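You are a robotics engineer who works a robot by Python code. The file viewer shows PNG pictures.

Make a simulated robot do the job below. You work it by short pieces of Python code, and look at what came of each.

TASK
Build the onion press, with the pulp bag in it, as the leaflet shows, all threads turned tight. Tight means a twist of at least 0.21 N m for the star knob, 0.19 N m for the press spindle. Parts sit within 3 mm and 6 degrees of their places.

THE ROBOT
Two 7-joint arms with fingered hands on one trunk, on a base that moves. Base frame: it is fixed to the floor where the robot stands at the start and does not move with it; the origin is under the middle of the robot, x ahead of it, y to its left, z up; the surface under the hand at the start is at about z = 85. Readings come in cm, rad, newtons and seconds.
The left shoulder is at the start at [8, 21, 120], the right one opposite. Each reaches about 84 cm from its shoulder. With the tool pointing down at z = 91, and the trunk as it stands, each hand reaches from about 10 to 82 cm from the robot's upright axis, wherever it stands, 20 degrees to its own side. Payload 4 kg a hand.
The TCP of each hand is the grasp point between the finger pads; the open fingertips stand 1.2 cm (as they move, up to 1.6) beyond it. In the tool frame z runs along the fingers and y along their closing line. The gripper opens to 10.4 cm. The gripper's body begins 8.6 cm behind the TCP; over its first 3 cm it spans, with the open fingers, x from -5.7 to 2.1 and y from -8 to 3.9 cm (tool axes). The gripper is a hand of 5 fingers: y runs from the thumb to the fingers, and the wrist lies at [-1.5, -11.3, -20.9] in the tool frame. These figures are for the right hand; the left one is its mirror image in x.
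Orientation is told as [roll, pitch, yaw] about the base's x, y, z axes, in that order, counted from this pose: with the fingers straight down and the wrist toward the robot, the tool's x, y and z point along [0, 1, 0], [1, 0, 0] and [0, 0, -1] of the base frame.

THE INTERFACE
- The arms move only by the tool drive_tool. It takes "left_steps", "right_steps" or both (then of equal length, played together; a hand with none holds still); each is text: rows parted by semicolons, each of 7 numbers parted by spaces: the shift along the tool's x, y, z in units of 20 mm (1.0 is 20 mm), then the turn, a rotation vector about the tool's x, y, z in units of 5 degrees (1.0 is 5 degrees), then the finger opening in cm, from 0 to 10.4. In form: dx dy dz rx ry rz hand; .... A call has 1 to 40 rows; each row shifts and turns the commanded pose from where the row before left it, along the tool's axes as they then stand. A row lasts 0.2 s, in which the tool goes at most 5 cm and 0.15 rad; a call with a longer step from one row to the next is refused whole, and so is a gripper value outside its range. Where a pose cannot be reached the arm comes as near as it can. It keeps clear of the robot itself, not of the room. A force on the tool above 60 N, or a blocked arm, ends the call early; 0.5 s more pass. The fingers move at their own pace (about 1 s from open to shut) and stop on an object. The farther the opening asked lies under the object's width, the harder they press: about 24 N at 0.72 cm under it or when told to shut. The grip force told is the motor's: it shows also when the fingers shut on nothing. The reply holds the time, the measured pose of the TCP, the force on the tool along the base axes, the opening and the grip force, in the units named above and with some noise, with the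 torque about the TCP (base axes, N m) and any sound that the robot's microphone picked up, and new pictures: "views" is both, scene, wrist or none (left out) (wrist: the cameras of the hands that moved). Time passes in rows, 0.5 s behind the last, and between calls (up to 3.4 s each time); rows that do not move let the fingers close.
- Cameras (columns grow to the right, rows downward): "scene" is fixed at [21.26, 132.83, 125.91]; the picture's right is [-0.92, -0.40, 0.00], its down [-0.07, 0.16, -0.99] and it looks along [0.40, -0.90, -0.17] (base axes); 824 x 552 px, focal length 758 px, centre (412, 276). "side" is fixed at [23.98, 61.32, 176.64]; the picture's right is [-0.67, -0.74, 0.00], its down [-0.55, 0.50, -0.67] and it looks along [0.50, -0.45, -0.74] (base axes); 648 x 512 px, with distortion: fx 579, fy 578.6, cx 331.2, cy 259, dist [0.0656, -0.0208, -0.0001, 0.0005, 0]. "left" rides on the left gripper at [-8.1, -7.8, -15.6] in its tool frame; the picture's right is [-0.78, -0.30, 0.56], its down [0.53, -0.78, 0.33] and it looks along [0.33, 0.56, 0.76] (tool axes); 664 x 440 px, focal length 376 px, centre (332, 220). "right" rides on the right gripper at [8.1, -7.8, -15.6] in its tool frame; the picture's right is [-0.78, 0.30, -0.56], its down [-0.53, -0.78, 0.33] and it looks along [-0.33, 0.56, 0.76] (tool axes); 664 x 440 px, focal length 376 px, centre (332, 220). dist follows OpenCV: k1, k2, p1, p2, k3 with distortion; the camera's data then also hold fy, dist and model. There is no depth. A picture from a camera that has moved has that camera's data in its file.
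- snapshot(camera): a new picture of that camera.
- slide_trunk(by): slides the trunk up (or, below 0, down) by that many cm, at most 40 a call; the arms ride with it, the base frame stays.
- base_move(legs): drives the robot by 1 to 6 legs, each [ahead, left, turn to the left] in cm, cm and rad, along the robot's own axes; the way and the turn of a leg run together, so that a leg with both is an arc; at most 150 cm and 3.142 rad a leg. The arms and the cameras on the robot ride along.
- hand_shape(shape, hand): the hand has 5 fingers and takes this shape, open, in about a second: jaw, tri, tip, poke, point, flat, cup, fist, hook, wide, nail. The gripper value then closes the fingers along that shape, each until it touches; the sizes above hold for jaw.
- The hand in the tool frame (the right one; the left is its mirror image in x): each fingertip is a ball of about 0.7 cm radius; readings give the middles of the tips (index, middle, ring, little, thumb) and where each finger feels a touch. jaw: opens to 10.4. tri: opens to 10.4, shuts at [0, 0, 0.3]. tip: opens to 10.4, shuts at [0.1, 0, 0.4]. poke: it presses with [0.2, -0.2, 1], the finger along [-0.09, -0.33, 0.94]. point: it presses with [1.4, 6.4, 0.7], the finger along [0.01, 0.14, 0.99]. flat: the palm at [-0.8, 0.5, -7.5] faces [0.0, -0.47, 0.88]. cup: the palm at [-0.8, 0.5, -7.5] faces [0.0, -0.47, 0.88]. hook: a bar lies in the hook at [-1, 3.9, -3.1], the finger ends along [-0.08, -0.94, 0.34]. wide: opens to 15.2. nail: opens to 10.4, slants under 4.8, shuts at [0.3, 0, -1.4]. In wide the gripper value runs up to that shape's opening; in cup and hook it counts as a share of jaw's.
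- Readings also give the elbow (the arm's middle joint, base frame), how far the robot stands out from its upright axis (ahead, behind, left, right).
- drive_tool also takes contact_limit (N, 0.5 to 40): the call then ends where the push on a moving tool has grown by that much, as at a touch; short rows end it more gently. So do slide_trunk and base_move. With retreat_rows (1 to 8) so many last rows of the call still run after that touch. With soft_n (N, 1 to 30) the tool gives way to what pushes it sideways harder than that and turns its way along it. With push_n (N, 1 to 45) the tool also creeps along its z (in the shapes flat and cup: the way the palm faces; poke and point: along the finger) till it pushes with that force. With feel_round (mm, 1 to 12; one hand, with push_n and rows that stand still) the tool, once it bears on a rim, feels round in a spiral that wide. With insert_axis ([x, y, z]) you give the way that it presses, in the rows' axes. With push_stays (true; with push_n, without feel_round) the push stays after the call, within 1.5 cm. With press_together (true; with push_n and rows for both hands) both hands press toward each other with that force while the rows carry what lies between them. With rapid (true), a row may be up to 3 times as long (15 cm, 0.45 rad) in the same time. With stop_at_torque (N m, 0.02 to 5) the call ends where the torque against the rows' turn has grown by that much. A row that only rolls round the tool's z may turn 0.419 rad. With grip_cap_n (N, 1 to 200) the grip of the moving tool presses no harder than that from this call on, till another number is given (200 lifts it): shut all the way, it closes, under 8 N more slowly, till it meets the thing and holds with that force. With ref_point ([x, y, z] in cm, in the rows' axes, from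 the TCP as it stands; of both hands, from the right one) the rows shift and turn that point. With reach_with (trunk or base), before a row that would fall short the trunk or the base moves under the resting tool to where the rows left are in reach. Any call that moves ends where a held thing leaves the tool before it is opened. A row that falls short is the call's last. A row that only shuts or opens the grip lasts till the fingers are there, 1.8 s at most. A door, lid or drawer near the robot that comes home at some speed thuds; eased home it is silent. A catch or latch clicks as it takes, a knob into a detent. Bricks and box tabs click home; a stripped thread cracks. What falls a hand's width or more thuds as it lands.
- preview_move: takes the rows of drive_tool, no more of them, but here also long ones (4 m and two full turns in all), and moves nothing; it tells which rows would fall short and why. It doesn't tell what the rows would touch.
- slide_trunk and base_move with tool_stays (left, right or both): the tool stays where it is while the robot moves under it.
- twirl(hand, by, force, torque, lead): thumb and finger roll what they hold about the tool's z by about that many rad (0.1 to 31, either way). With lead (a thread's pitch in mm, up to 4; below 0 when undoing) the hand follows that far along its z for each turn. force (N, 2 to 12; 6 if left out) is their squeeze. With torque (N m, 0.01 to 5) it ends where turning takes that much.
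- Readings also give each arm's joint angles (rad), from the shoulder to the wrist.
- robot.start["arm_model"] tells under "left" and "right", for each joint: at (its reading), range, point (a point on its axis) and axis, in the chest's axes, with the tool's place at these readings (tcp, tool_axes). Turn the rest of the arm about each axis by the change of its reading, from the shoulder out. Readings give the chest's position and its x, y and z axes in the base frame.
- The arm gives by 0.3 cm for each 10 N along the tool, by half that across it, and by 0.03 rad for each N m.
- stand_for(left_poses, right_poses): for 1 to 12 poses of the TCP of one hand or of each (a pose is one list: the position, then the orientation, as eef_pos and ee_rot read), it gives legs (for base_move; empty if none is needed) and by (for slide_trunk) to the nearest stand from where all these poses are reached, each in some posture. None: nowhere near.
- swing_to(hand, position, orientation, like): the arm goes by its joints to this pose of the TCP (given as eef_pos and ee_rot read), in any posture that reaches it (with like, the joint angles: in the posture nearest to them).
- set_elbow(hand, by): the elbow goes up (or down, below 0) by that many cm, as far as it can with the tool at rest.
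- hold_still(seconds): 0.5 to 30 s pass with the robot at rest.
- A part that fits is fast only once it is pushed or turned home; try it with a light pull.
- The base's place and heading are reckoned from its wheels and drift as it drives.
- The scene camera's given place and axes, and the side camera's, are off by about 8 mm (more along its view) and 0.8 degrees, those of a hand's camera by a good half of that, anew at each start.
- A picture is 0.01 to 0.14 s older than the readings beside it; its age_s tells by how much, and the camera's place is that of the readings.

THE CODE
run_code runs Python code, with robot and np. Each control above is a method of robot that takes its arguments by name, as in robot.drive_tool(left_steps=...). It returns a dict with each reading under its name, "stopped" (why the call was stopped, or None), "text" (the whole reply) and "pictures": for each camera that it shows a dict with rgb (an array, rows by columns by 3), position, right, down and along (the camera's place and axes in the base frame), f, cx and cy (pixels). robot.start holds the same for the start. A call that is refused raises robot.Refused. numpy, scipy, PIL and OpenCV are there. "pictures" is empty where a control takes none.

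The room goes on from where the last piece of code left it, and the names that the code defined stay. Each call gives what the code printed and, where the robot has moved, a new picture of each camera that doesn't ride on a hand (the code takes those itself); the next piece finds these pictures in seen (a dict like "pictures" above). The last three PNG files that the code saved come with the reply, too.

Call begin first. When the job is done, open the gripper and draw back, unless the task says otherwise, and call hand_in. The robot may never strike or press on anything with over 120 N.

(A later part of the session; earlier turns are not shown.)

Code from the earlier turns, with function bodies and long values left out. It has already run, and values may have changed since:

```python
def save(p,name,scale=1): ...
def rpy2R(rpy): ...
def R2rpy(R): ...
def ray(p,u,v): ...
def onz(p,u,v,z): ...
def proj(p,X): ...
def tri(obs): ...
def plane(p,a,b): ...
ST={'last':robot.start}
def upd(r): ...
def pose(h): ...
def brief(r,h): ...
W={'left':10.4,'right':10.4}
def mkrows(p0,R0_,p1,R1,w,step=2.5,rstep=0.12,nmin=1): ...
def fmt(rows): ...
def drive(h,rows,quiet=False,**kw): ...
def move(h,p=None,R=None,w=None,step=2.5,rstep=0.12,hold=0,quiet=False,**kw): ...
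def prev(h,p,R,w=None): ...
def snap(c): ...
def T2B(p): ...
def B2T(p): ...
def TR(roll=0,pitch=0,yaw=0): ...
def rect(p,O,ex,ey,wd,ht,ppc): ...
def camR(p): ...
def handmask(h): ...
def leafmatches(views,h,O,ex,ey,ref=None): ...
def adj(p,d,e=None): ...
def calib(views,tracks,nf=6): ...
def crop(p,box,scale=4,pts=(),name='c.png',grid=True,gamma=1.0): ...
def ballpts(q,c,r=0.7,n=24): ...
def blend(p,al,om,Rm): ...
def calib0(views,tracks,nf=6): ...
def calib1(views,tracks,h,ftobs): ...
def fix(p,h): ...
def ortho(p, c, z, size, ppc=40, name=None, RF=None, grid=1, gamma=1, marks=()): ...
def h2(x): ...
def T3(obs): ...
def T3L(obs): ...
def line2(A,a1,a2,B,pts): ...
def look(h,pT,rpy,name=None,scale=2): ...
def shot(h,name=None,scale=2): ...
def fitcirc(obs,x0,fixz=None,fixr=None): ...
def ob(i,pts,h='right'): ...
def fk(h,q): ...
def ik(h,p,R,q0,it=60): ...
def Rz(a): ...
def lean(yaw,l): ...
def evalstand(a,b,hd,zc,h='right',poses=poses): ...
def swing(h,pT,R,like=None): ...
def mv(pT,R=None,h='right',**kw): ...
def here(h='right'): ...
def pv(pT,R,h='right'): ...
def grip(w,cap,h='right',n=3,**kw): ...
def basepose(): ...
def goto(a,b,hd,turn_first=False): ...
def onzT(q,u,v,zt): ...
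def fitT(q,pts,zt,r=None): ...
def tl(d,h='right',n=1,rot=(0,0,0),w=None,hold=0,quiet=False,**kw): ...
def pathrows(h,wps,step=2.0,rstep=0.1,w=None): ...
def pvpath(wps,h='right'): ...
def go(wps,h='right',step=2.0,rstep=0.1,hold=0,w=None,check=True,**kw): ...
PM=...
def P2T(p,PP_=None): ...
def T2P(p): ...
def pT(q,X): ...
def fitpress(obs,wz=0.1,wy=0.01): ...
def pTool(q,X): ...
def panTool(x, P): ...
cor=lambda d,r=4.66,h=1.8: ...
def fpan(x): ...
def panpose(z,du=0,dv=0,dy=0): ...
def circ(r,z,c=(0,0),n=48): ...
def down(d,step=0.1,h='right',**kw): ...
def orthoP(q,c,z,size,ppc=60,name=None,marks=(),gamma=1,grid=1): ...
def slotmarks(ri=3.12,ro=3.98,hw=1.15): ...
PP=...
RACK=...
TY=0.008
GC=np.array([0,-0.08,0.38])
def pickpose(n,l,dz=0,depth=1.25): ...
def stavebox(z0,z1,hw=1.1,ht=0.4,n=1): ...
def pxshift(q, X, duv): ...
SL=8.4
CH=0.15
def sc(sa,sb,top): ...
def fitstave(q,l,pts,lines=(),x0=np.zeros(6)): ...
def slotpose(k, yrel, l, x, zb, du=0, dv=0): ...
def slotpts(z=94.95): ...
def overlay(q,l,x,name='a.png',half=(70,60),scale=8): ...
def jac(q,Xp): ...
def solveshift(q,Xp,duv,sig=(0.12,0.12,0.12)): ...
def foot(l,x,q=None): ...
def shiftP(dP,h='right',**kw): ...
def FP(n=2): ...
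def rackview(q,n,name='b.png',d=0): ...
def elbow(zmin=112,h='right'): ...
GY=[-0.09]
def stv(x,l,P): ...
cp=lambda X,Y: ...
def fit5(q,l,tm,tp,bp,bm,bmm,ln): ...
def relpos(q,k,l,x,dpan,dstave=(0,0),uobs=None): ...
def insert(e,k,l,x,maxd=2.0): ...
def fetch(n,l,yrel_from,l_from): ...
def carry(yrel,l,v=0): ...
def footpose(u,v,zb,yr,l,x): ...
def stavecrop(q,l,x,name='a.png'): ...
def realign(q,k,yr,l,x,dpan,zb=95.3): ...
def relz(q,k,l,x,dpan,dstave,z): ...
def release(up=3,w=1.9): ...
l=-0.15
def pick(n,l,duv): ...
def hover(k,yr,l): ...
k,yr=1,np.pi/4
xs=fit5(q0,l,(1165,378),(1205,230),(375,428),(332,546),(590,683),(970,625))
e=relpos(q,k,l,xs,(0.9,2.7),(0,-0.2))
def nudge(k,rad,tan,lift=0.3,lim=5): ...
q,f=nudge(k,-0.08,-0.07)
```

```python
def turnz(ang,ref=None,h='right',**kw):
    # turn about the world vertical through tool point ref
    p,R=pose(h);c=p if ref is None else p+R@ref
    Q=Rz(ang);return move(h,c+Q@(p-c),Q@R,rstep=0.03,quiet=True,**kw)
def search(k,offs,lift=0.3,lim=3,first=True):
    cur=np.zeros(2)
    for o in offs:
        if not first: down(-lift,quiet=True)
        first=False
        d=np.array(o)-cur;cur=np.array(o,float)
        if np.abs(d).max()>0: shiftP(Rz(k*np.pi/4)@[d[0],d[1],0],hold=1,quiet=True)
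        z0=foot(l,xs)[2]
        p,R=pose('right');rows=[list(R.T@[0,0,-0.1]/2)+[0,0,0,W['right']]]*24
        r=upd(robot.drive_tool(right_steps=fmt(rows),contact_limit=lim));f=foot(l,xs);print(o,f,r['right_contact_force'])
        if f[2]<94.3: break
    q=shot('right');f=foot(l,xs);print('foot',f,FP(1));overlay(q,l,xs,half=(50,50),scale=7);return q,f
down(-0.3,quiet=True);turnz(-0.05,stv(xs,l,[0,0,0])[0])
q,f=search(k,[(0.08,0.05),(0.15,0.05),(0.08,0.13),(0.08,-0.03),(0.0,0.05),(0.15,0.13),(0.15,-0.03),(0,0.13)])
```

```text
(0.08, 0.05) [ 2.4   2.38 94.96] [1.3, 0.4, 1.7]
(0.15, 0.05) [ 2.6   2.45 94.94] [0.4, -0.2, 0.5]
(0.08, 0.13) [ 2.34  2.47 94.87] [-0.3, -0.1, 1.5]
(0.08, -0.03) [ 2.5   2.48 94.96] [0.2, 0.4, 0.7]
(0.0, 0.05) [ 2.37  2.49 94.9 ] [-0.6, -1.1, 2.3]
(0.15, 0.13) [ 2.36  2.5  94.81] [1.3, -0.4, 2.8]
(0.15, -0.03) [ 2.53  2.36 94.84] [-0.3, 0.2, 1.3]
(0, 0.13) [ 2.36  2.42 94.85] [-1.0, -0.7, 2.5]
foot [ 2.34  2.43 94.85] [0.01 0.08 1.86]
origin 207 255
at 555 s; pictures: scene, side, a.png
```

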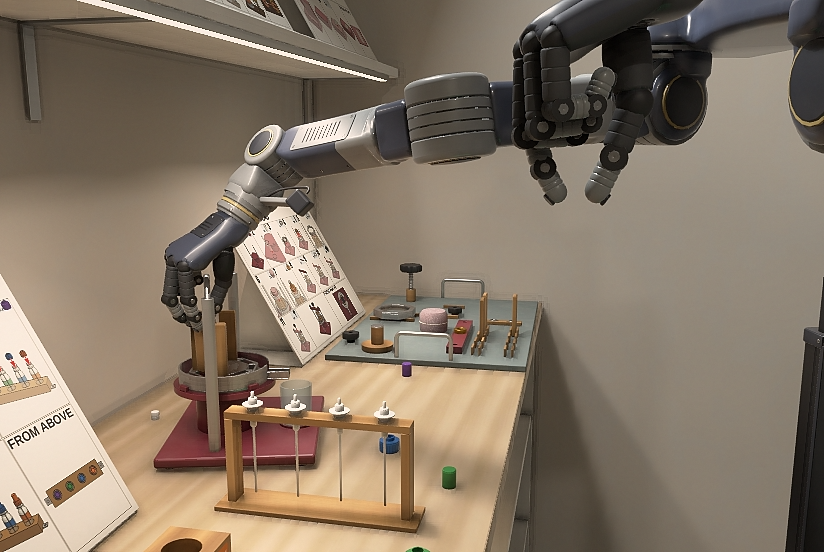

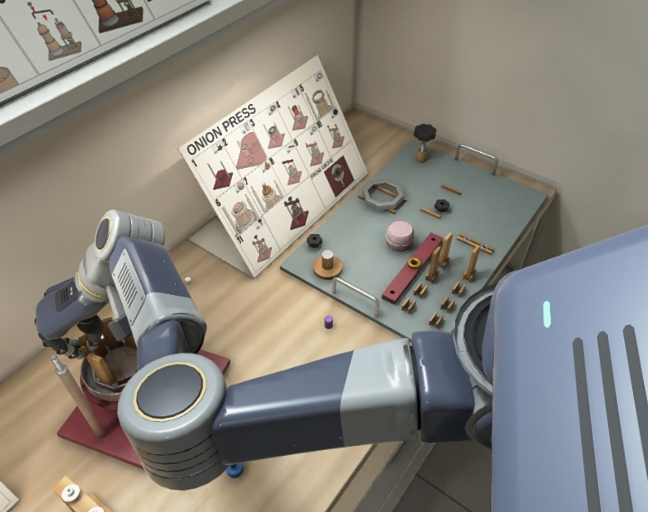

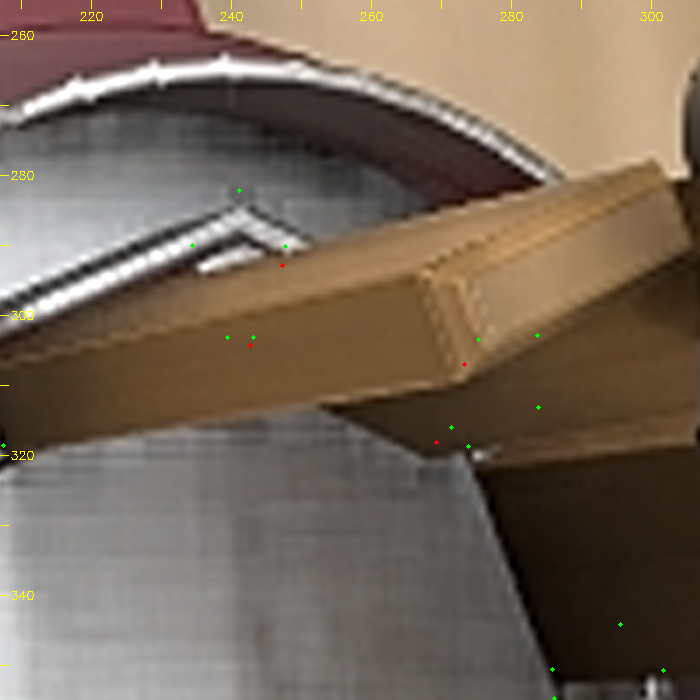

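```python
down(-0.45,quiet=True)
q=shot('right');stavecrop(q,l,xs,'b.png');overlay(q,l,xs,half=(50,50),scale=8);brief(ST['last'],'right');print(q['ft'])
```

```text
origin 207 255
right pos [ 85.93  55.64 102.68] rot [-0.15, -0.014, 1.156] F [-0.2, 0.6, 0.1] T [-0.02, 0.03, -0.02] w 0.21 g 13.9 stop None
   > right_touch: [[0.8, 0.16, 0.36], [-0.94, 0.44, 0.28], -, -, [0.14, -0.45, 0.32]]
[[ 0.89  0.51  0.42]
 [-0.94  0.9   0.35]
 [-2.56 -0.36 -6.46]
 [-3.67 -0.62 -6.98]
 [ 0.01 -1.05  0.33]]
at 557 s; pictures: scene, side, b.png, a.png
```

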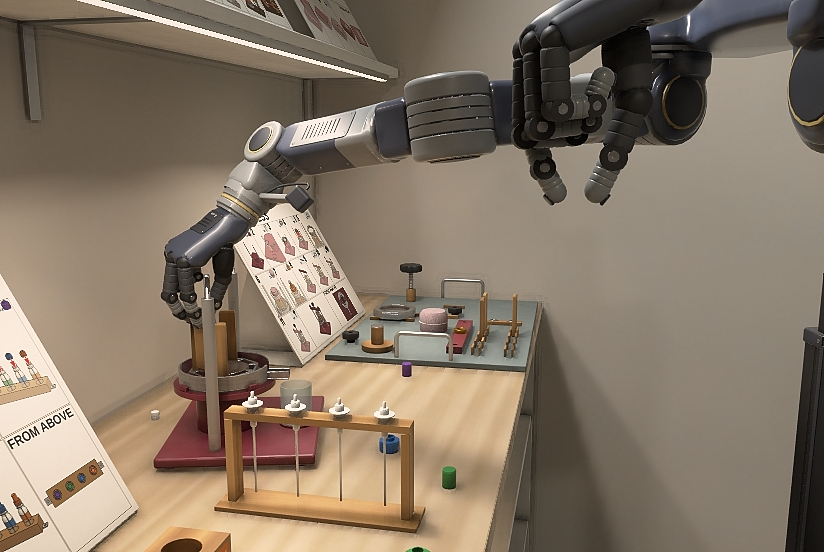

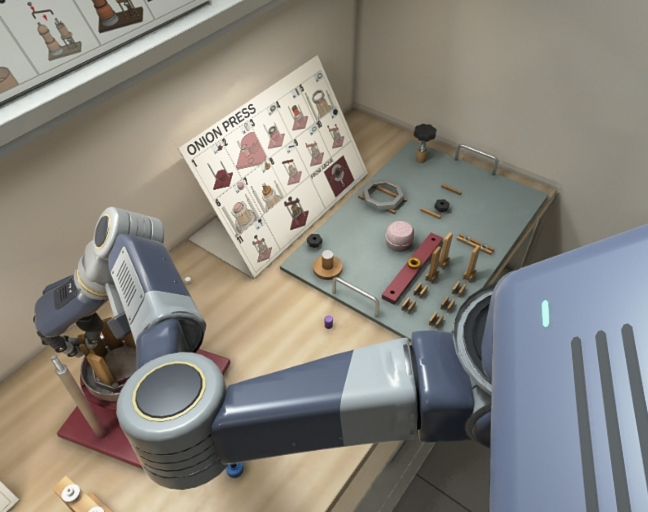

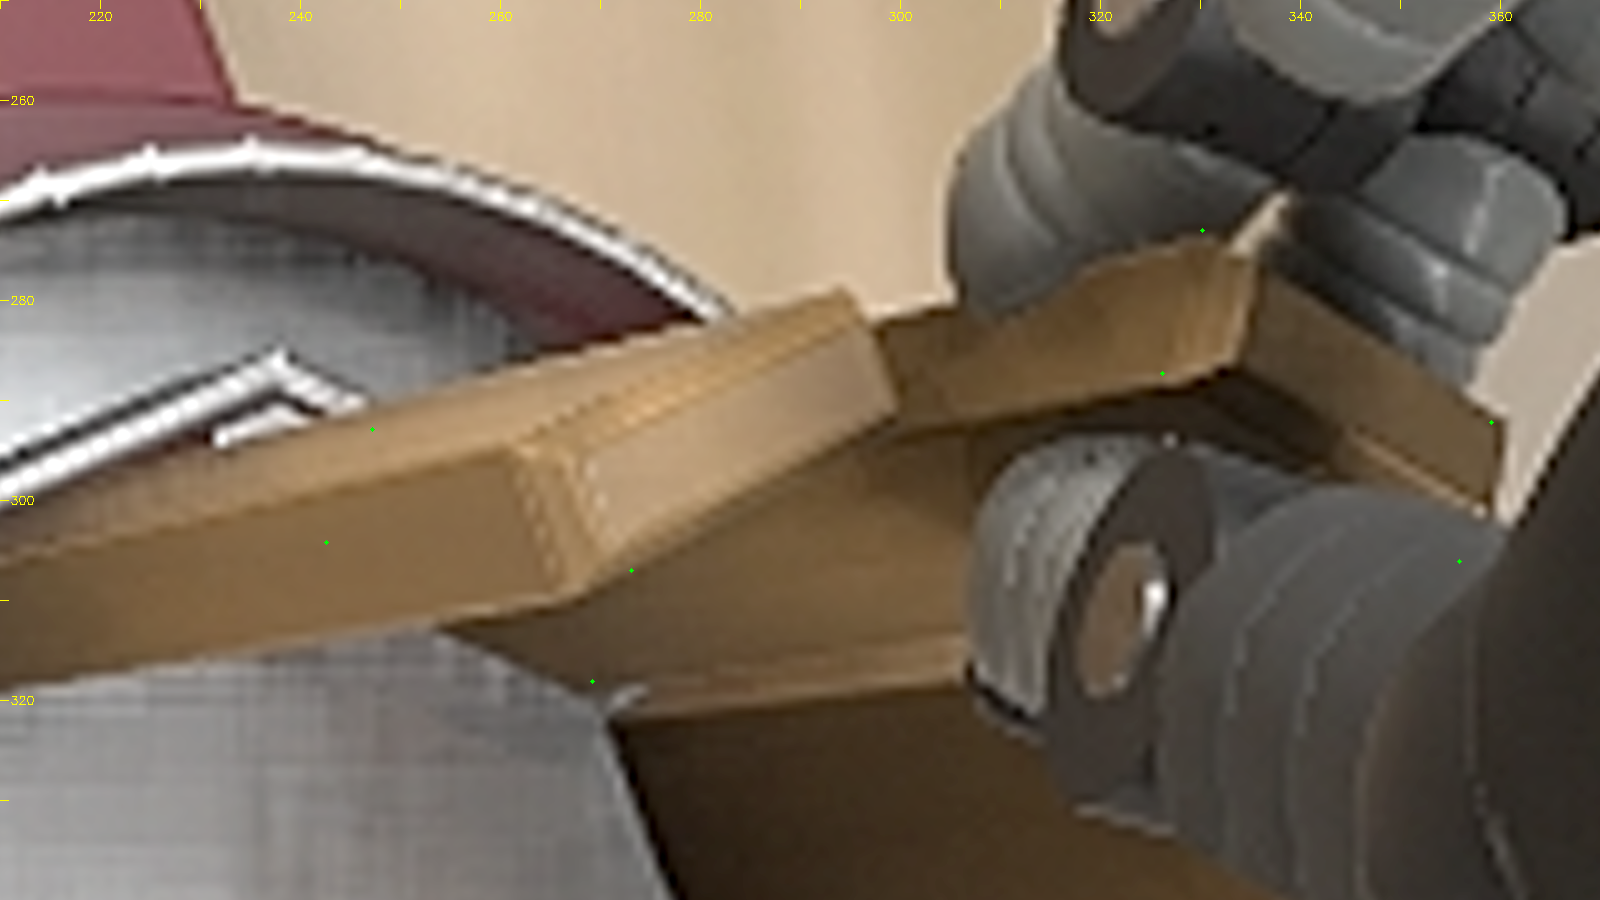

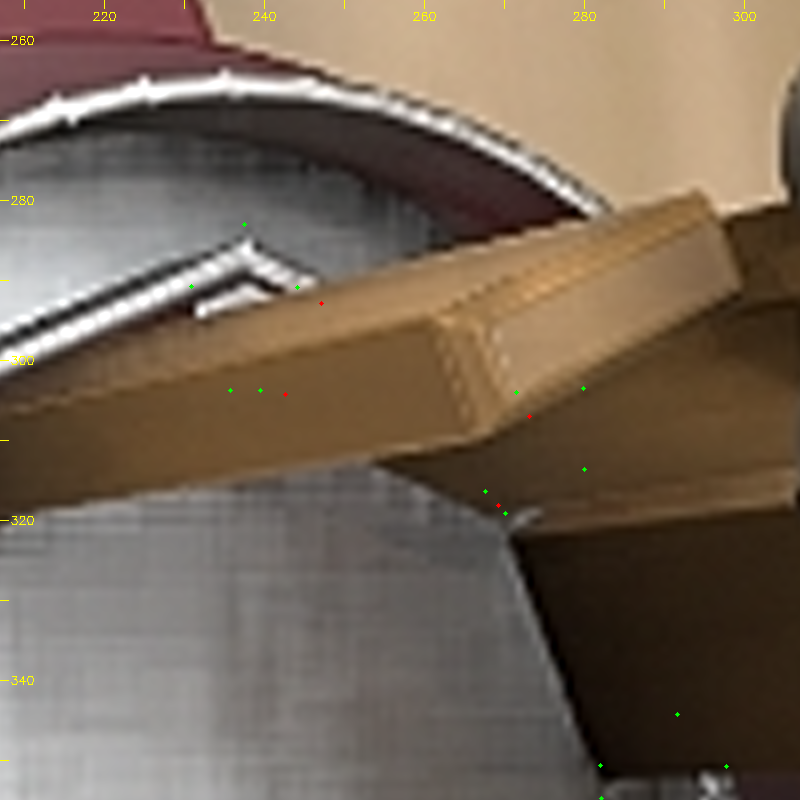

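```python
import inspect
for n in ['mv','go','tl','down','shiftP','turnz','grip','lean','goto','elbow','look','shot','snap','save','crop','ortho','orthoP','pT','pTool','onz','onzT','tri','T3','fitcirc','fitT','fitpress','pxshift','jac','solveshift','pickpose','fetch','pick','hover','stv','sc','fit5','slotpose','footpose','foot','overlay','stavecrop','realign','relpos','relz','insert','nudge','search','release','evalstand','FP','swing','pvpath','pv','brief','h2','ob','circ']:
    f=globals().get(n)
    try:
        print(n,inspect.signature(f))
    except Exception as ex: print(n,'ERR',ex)
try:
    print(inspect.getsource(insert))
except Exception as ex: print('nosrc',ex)
print(k,yr,l,xs,W,RACK,PP)
print(here('right'))
```

```text
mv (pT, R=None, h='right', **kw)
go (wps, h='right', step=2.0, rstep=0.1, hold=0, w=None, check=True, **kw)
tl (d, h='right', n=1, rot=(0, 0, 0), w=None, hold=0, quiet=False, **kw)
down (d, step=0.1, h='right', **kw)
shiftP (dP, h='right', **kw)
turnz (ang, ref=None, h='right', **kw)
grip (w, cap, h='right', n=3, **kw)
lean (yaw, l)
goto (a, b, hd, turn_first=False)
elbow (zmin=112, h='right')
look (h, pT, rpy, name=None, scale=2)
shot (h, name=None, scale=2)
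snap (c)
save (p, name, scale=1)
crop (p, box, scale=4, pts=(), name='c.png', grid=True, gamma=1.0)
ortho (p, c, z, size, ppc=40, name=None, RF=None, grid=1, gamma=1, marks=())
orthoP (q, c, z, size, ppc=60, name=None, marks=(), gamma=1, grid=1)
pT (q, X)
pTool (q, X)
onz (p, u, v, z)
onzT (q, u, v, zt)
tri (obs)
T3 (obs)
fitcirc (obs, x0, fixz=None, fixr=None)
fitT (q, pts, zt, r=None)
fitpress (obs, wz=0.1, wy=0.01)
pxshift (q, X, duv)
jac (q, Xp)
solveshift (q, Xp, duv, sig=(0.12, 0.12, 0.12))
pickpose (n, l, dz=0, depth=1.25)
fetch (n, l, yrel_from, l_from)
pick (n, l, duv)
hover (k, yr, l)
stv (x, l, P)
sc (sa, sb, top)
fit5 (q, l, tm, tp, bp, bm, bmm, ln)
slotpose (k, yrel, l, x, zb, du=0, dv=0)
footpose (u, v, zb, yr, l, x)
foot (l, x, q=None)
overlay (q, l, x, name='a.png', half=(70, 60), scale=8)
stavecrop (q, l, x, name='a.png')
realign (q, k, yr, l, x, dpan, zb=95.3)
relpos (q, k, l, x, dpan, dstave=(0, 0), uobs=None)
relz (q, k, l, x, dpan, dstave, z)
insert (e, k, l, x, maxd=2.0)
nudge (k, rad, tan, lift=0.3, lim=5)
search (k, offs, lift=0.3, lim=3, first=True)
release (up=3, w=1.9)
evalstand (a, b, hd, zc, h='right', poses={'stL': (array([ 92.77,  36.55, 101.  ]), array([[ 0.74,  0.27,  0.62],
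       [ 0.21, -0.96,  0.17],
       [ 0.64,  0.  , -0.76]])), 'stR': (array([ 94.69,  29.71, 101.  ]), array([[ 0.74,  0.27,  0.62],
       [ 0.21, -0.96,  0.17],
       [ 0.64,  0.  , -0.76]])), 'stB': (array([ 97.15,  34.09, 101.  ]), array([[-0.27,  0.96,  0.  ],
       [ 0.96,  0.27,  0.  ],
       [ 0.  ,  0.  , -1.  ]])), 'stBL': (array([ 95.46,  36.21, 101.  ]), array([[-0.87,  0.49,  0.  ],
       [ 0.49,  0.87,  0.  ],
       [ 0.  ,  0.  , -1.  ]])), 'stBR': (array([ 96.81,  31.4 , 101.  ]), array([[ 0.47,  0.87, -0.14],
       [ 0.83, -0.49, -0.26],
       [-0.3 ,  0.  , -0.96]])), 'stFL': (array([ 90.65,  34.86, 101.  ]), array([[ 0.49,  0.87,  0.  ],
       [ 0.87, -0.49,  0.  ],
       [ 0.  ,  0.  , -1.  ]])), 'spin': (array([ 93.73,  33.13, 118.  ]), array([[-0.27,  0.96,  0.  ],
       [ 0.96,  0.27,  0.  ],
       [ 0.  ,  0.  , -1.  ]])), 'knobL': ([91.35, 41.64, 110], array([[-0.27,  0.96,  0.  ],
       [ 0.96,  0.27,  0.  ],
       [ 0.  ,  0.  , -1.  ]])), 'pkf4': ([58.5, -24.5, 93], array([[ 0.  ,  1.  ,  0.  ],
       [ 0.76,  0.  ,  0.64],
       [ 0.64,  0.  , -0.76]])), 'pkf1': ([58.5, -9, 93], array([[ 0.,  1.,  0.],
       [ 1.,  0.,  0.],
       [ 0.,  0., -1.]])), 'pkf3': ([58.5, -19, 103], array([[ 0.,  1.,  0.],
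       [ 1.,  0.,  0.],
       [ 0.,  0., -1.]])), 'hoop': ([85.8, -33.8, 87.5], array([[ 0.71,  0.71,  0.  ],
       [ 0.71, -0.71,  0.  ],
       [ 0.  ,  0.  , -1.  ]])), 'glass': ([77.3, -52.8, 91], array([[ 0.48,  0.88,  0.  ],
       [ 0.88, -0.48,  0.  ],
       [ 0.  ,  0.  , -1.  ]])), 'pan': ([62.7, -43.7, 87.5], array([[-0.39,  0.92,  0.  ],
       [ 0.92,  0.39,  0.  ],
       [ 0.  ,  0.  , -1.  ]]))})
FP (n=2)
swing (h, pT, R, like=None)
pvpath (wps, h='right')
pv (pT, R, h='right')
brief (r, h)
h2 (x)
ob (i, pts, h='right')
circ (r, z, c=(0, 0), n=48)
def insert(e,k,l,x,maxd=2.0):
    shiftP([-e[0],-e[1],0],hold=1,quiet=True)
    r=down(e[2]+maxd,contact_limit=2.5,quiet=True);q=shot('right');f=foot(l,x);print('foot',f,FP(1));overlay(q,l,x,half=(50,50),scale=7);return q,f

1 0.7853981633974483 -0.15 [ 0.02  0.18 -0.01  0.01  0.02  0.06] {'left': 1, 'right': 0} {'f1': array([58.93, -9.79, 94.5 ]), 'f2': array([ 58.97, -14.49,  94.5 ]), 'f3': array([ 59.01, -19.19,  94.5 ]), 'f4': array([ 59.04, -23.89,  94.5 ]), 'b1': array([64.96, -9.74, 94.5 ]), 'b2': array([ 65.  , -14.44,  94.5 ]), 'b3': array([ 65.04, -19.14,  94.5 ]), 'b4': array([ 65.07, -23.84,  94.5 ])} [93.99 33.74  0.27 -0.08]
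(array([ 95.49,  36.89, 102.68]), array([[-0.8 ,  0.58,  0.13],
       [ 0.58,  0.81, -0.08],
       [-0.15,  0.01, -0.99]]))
at 557 s; pictures: none, as the robot has not moved
```

```python
q=shot('right'); overlay(q,l,xs,half=(50,50),scale=9)
```

```text
origin 207 255
at 557 s; pictures: scene, side, a.png
```

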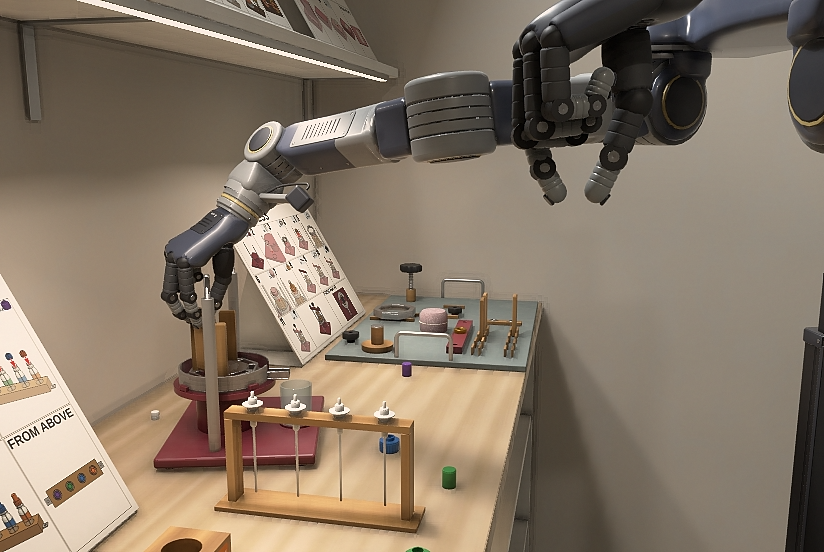

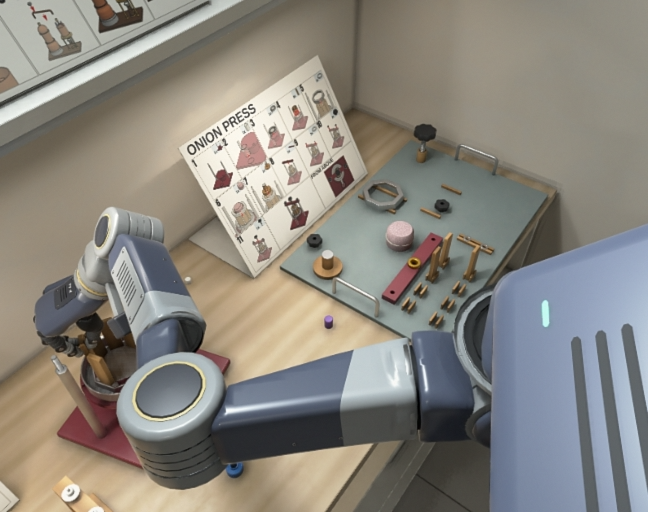

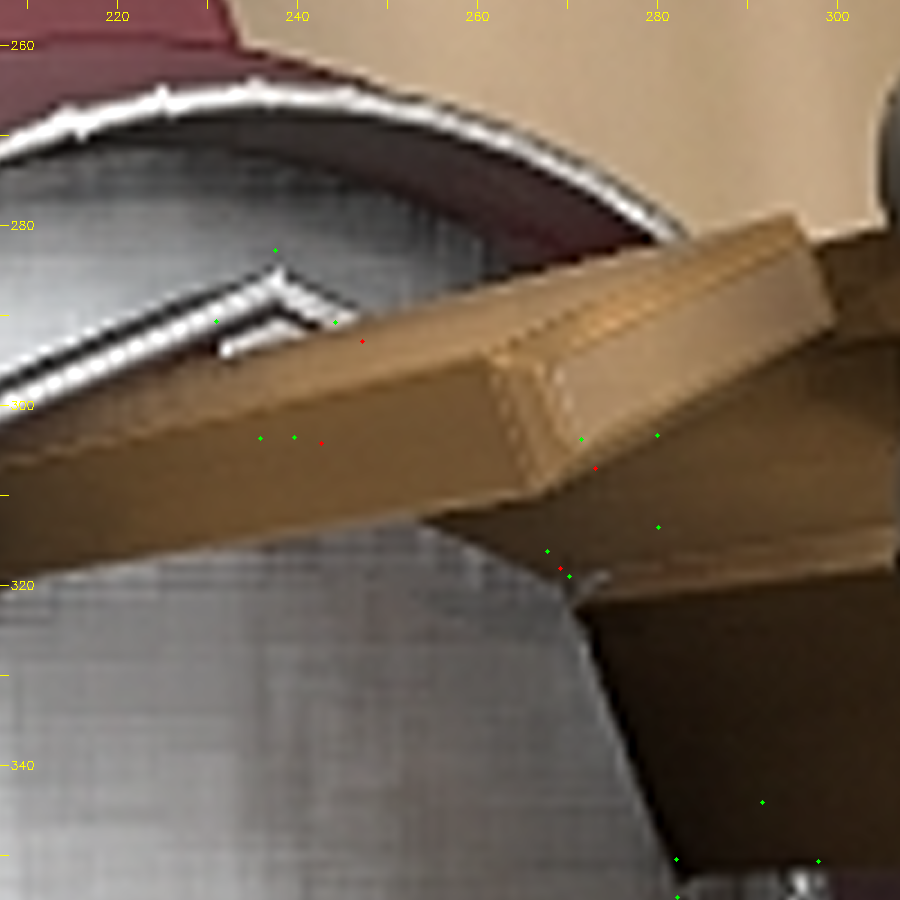

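```python
print(PM,SL,CH,GC,TY,GY)
save(q,'b.png',2)
```

```text
{'lugFL': [-4.48, 4.48, 93.75], 'lugBL': [4.48, 4.48, 93.75], 'lugBR': [4.48, -4.48, 93.75], 'lugFR': [-4.48, -4.48, 93.75], 'shL': [0, 8.84, 106.45], 'shR': [0, -8.84, 106.45], 'topL': [0, 8.84, 109.4], 'topR': [0, -8.84, 109.4], 'cFL': [-12.7, 11, 86.27], 'cFR': [-12.7, -11, 86.27], 'footL': [0, 8.84, 86.65], 'footR': [0, -8.84, 86.65], 'ring': [-9.62, 0, 86.65]} 8.4 0.15 [ 0.   -0.08  0.38] 0.008 [-0.04999999999999999]
at 557 s; pictures: b.png
```

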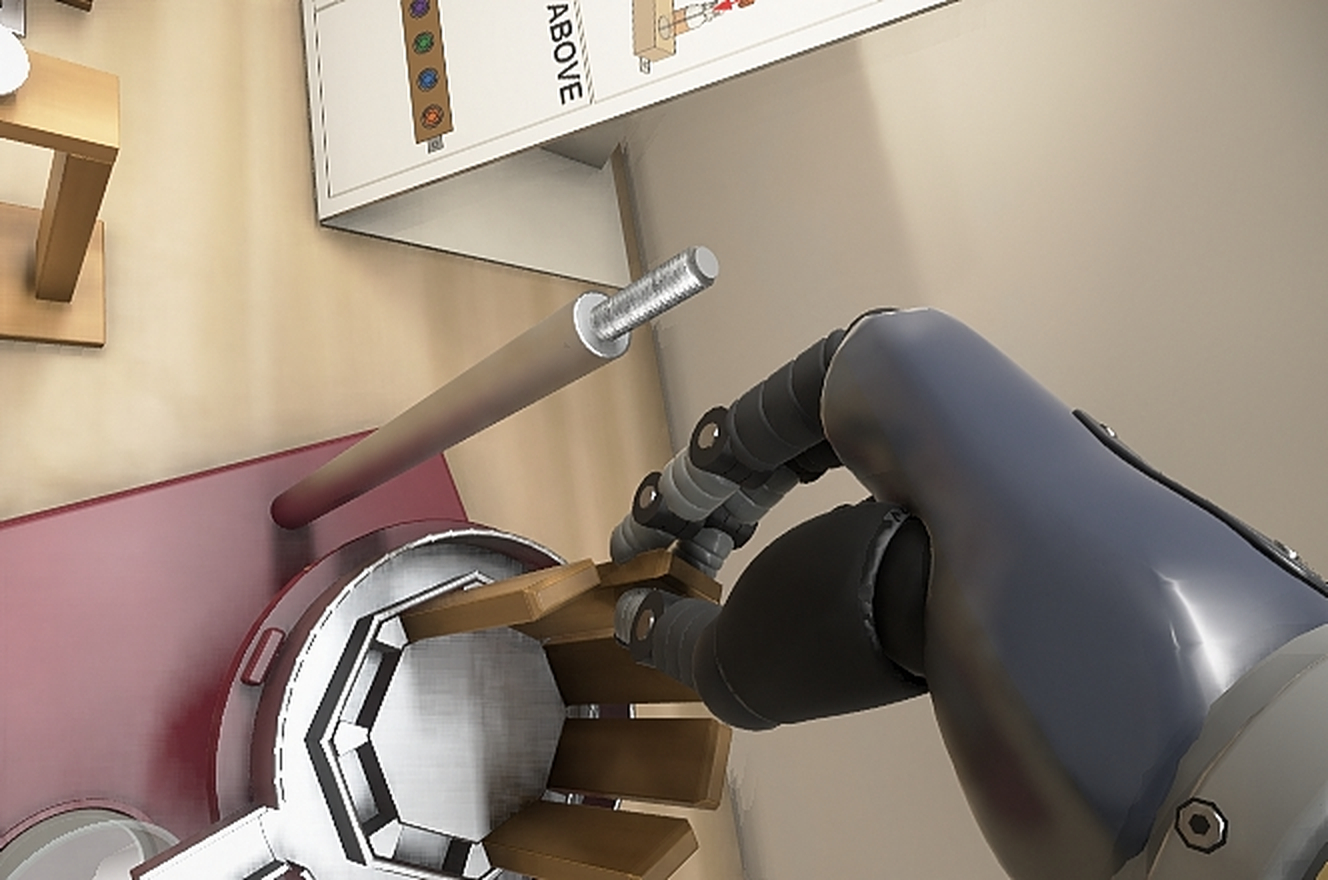

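```python
e=relz(q,k,l,xs,np.array([0.3,2.3]),(0.3,1.7),0.42)
shiftP([-e[0],-e[1],0],hold=1,quiet=True)
q=shot('right'); overlay(q,l,xs,half=(50,50),scale=9); print(foot(l,xs),FP(1),ST['last']['right_touch'])
stavecrop(q,l,xs,'b.png')
```

```text
by readings [-0.18 -0.12  0.31] corrected [-0.22 -0.07  0.42]
origin 207 255
[ 2.5   2.53 95.42] [ 0.18 -0.03 -0.18] [[0.79, 0.08, 0.4], [-0.84, 0.42, 0.22], None, None, [0.02, -0.49, 0.36]]
at 560 s; pictures: scene, side, a.png, b.png
```

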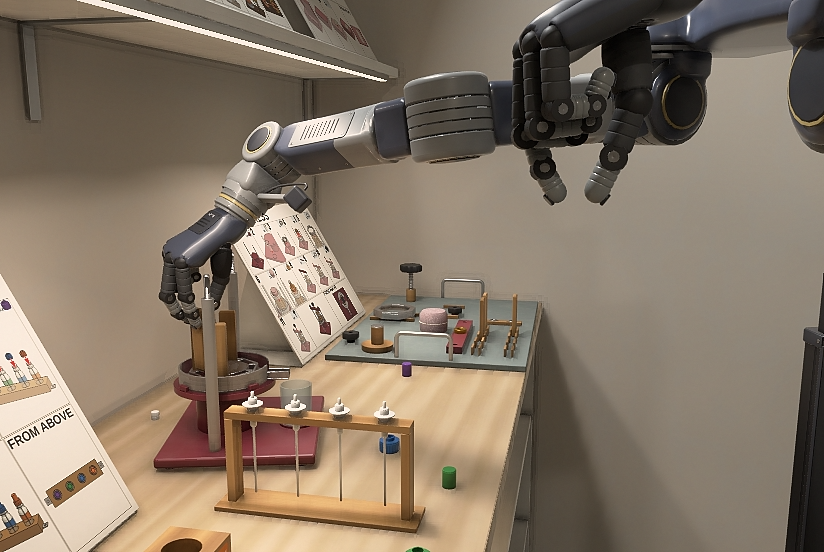

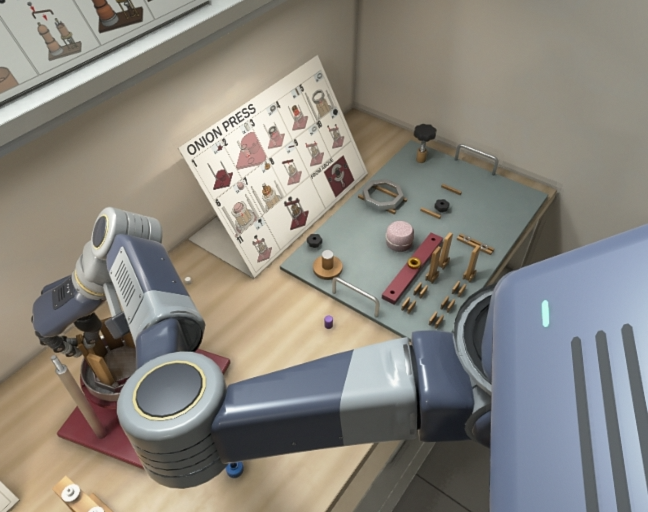

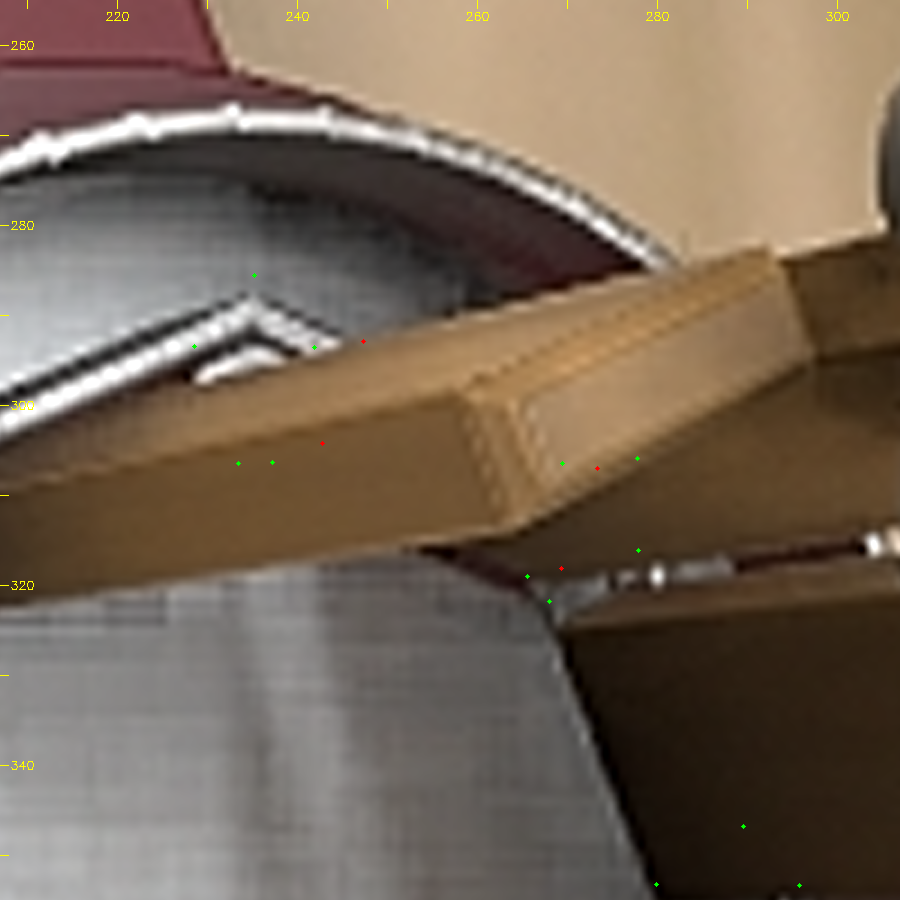

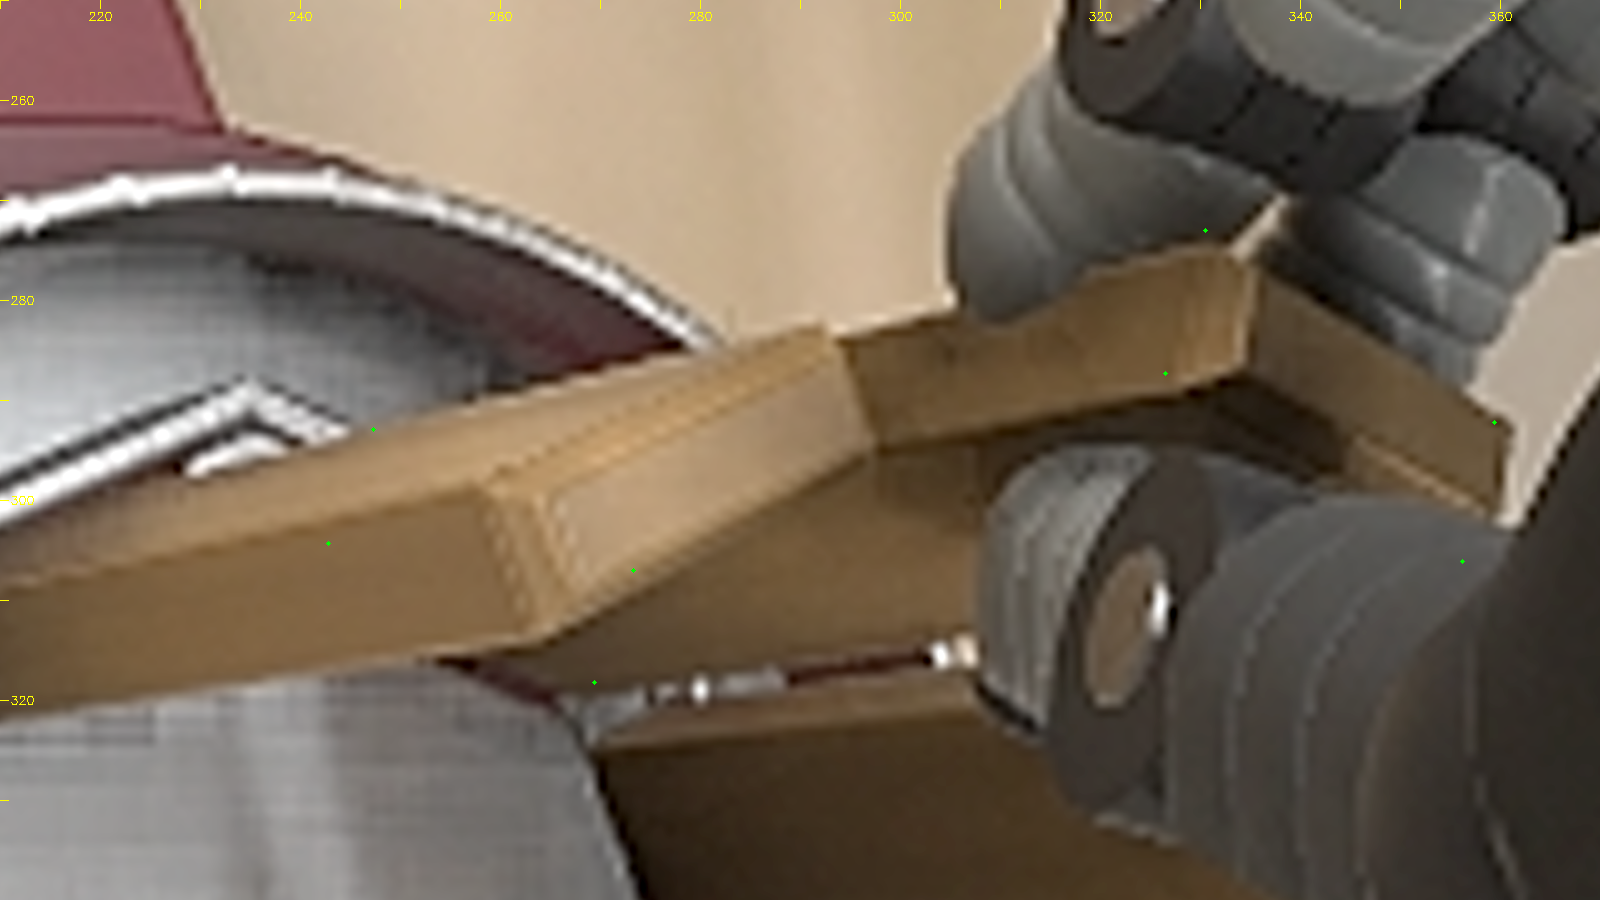

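```python
q,f=insert(np.array([0,0,0.42]),k,l,xs); stavecrop(q,l,xs,'b.png'); print(ST['last']['right_touch'])
```

```text
right pos [ 86.13  55.73 100.96] rot [-0.15, -0.014, 1.156] F [-0.2, 0.3, 1.2] T [-0.02, 0.0, 0.01] w 0.2 g 14.0 stop stopped in row 21 (right hand): the force on the tool changed by as much as was asked; the commanded pose now lies on the row's line, as far along as the tool got
   > right_touch: [[0.77, 0.19, 0.36], [-0.88, 0.46, 0.26], -, -, [-0.03, -0.48, 0.3]]
   > right joints allow a turn about the tool's z of: [1.047, -0.873]
   > stopped in row 21 (right hand): the force on the tool changed by as much as was asked; the commanded pose now lies on the row's line, as far along as the tool got
foot [ 2.57  2.42 93.54] [0.14 0.11 1.67]
origin 207 255
[[0.86, 0.03, 0.35], [-0.8, 0.4, 0.26], None, None, [0.06, -0.52, 0.28]]
at 566 s; pictures: scene, side, a.png, b.png
```

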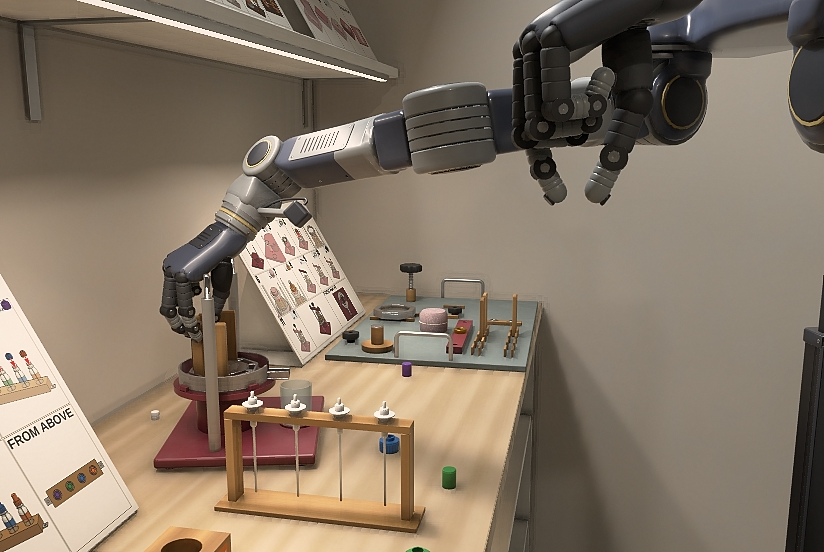

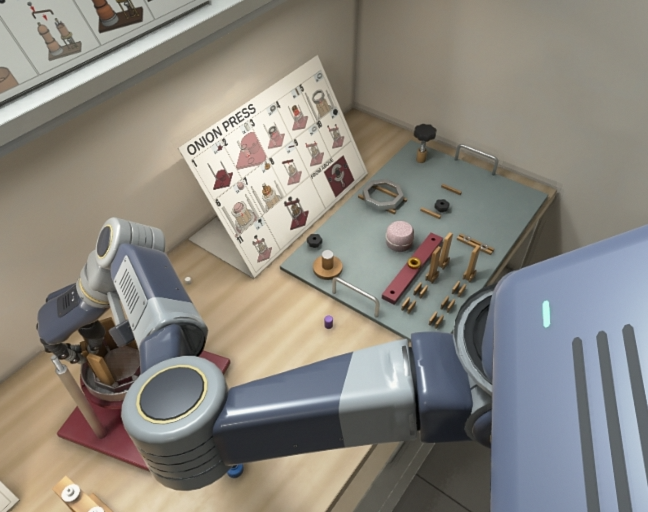

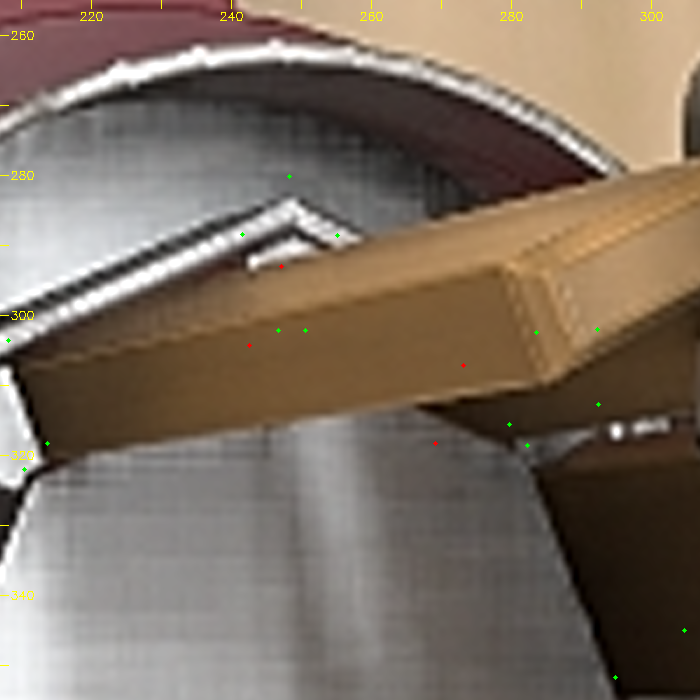

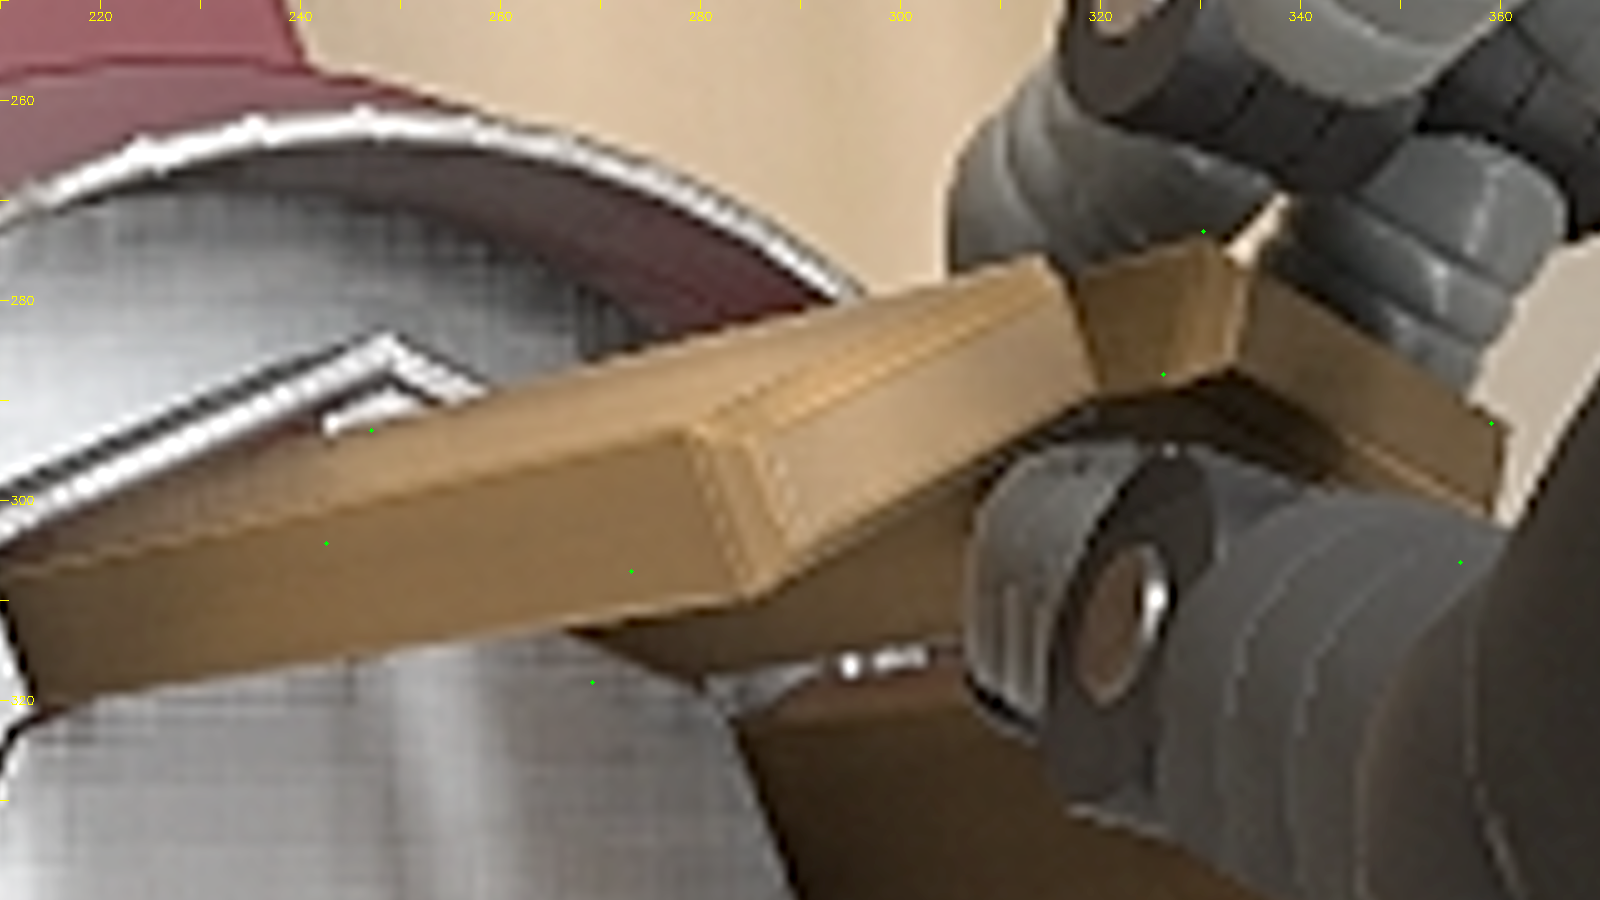

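```python
release(); shot('right','a.png'); n='b3'; q=fetch(n,l,yr,l)
```

```text
every row is in reach
every row is in reach
right pos [67.36 -5.29 96.59] rot [-0.151, -0.003, 0.205] F [0.3, -0.1, 0.1] T [-0.01, 0.0, 0.0] w 2.21 g 0.1 stop None
   > right joints allow a turn about the tool's z of: [6.109, -1.92]
joints [0.841, 1.307, 1.752, 1.3, -0.695, -1.463, -2.066] elbow [ 64.57   9.69 123.91]
origin 199 221
at 582 s; pictures: scene, side, a.png, b.png
```

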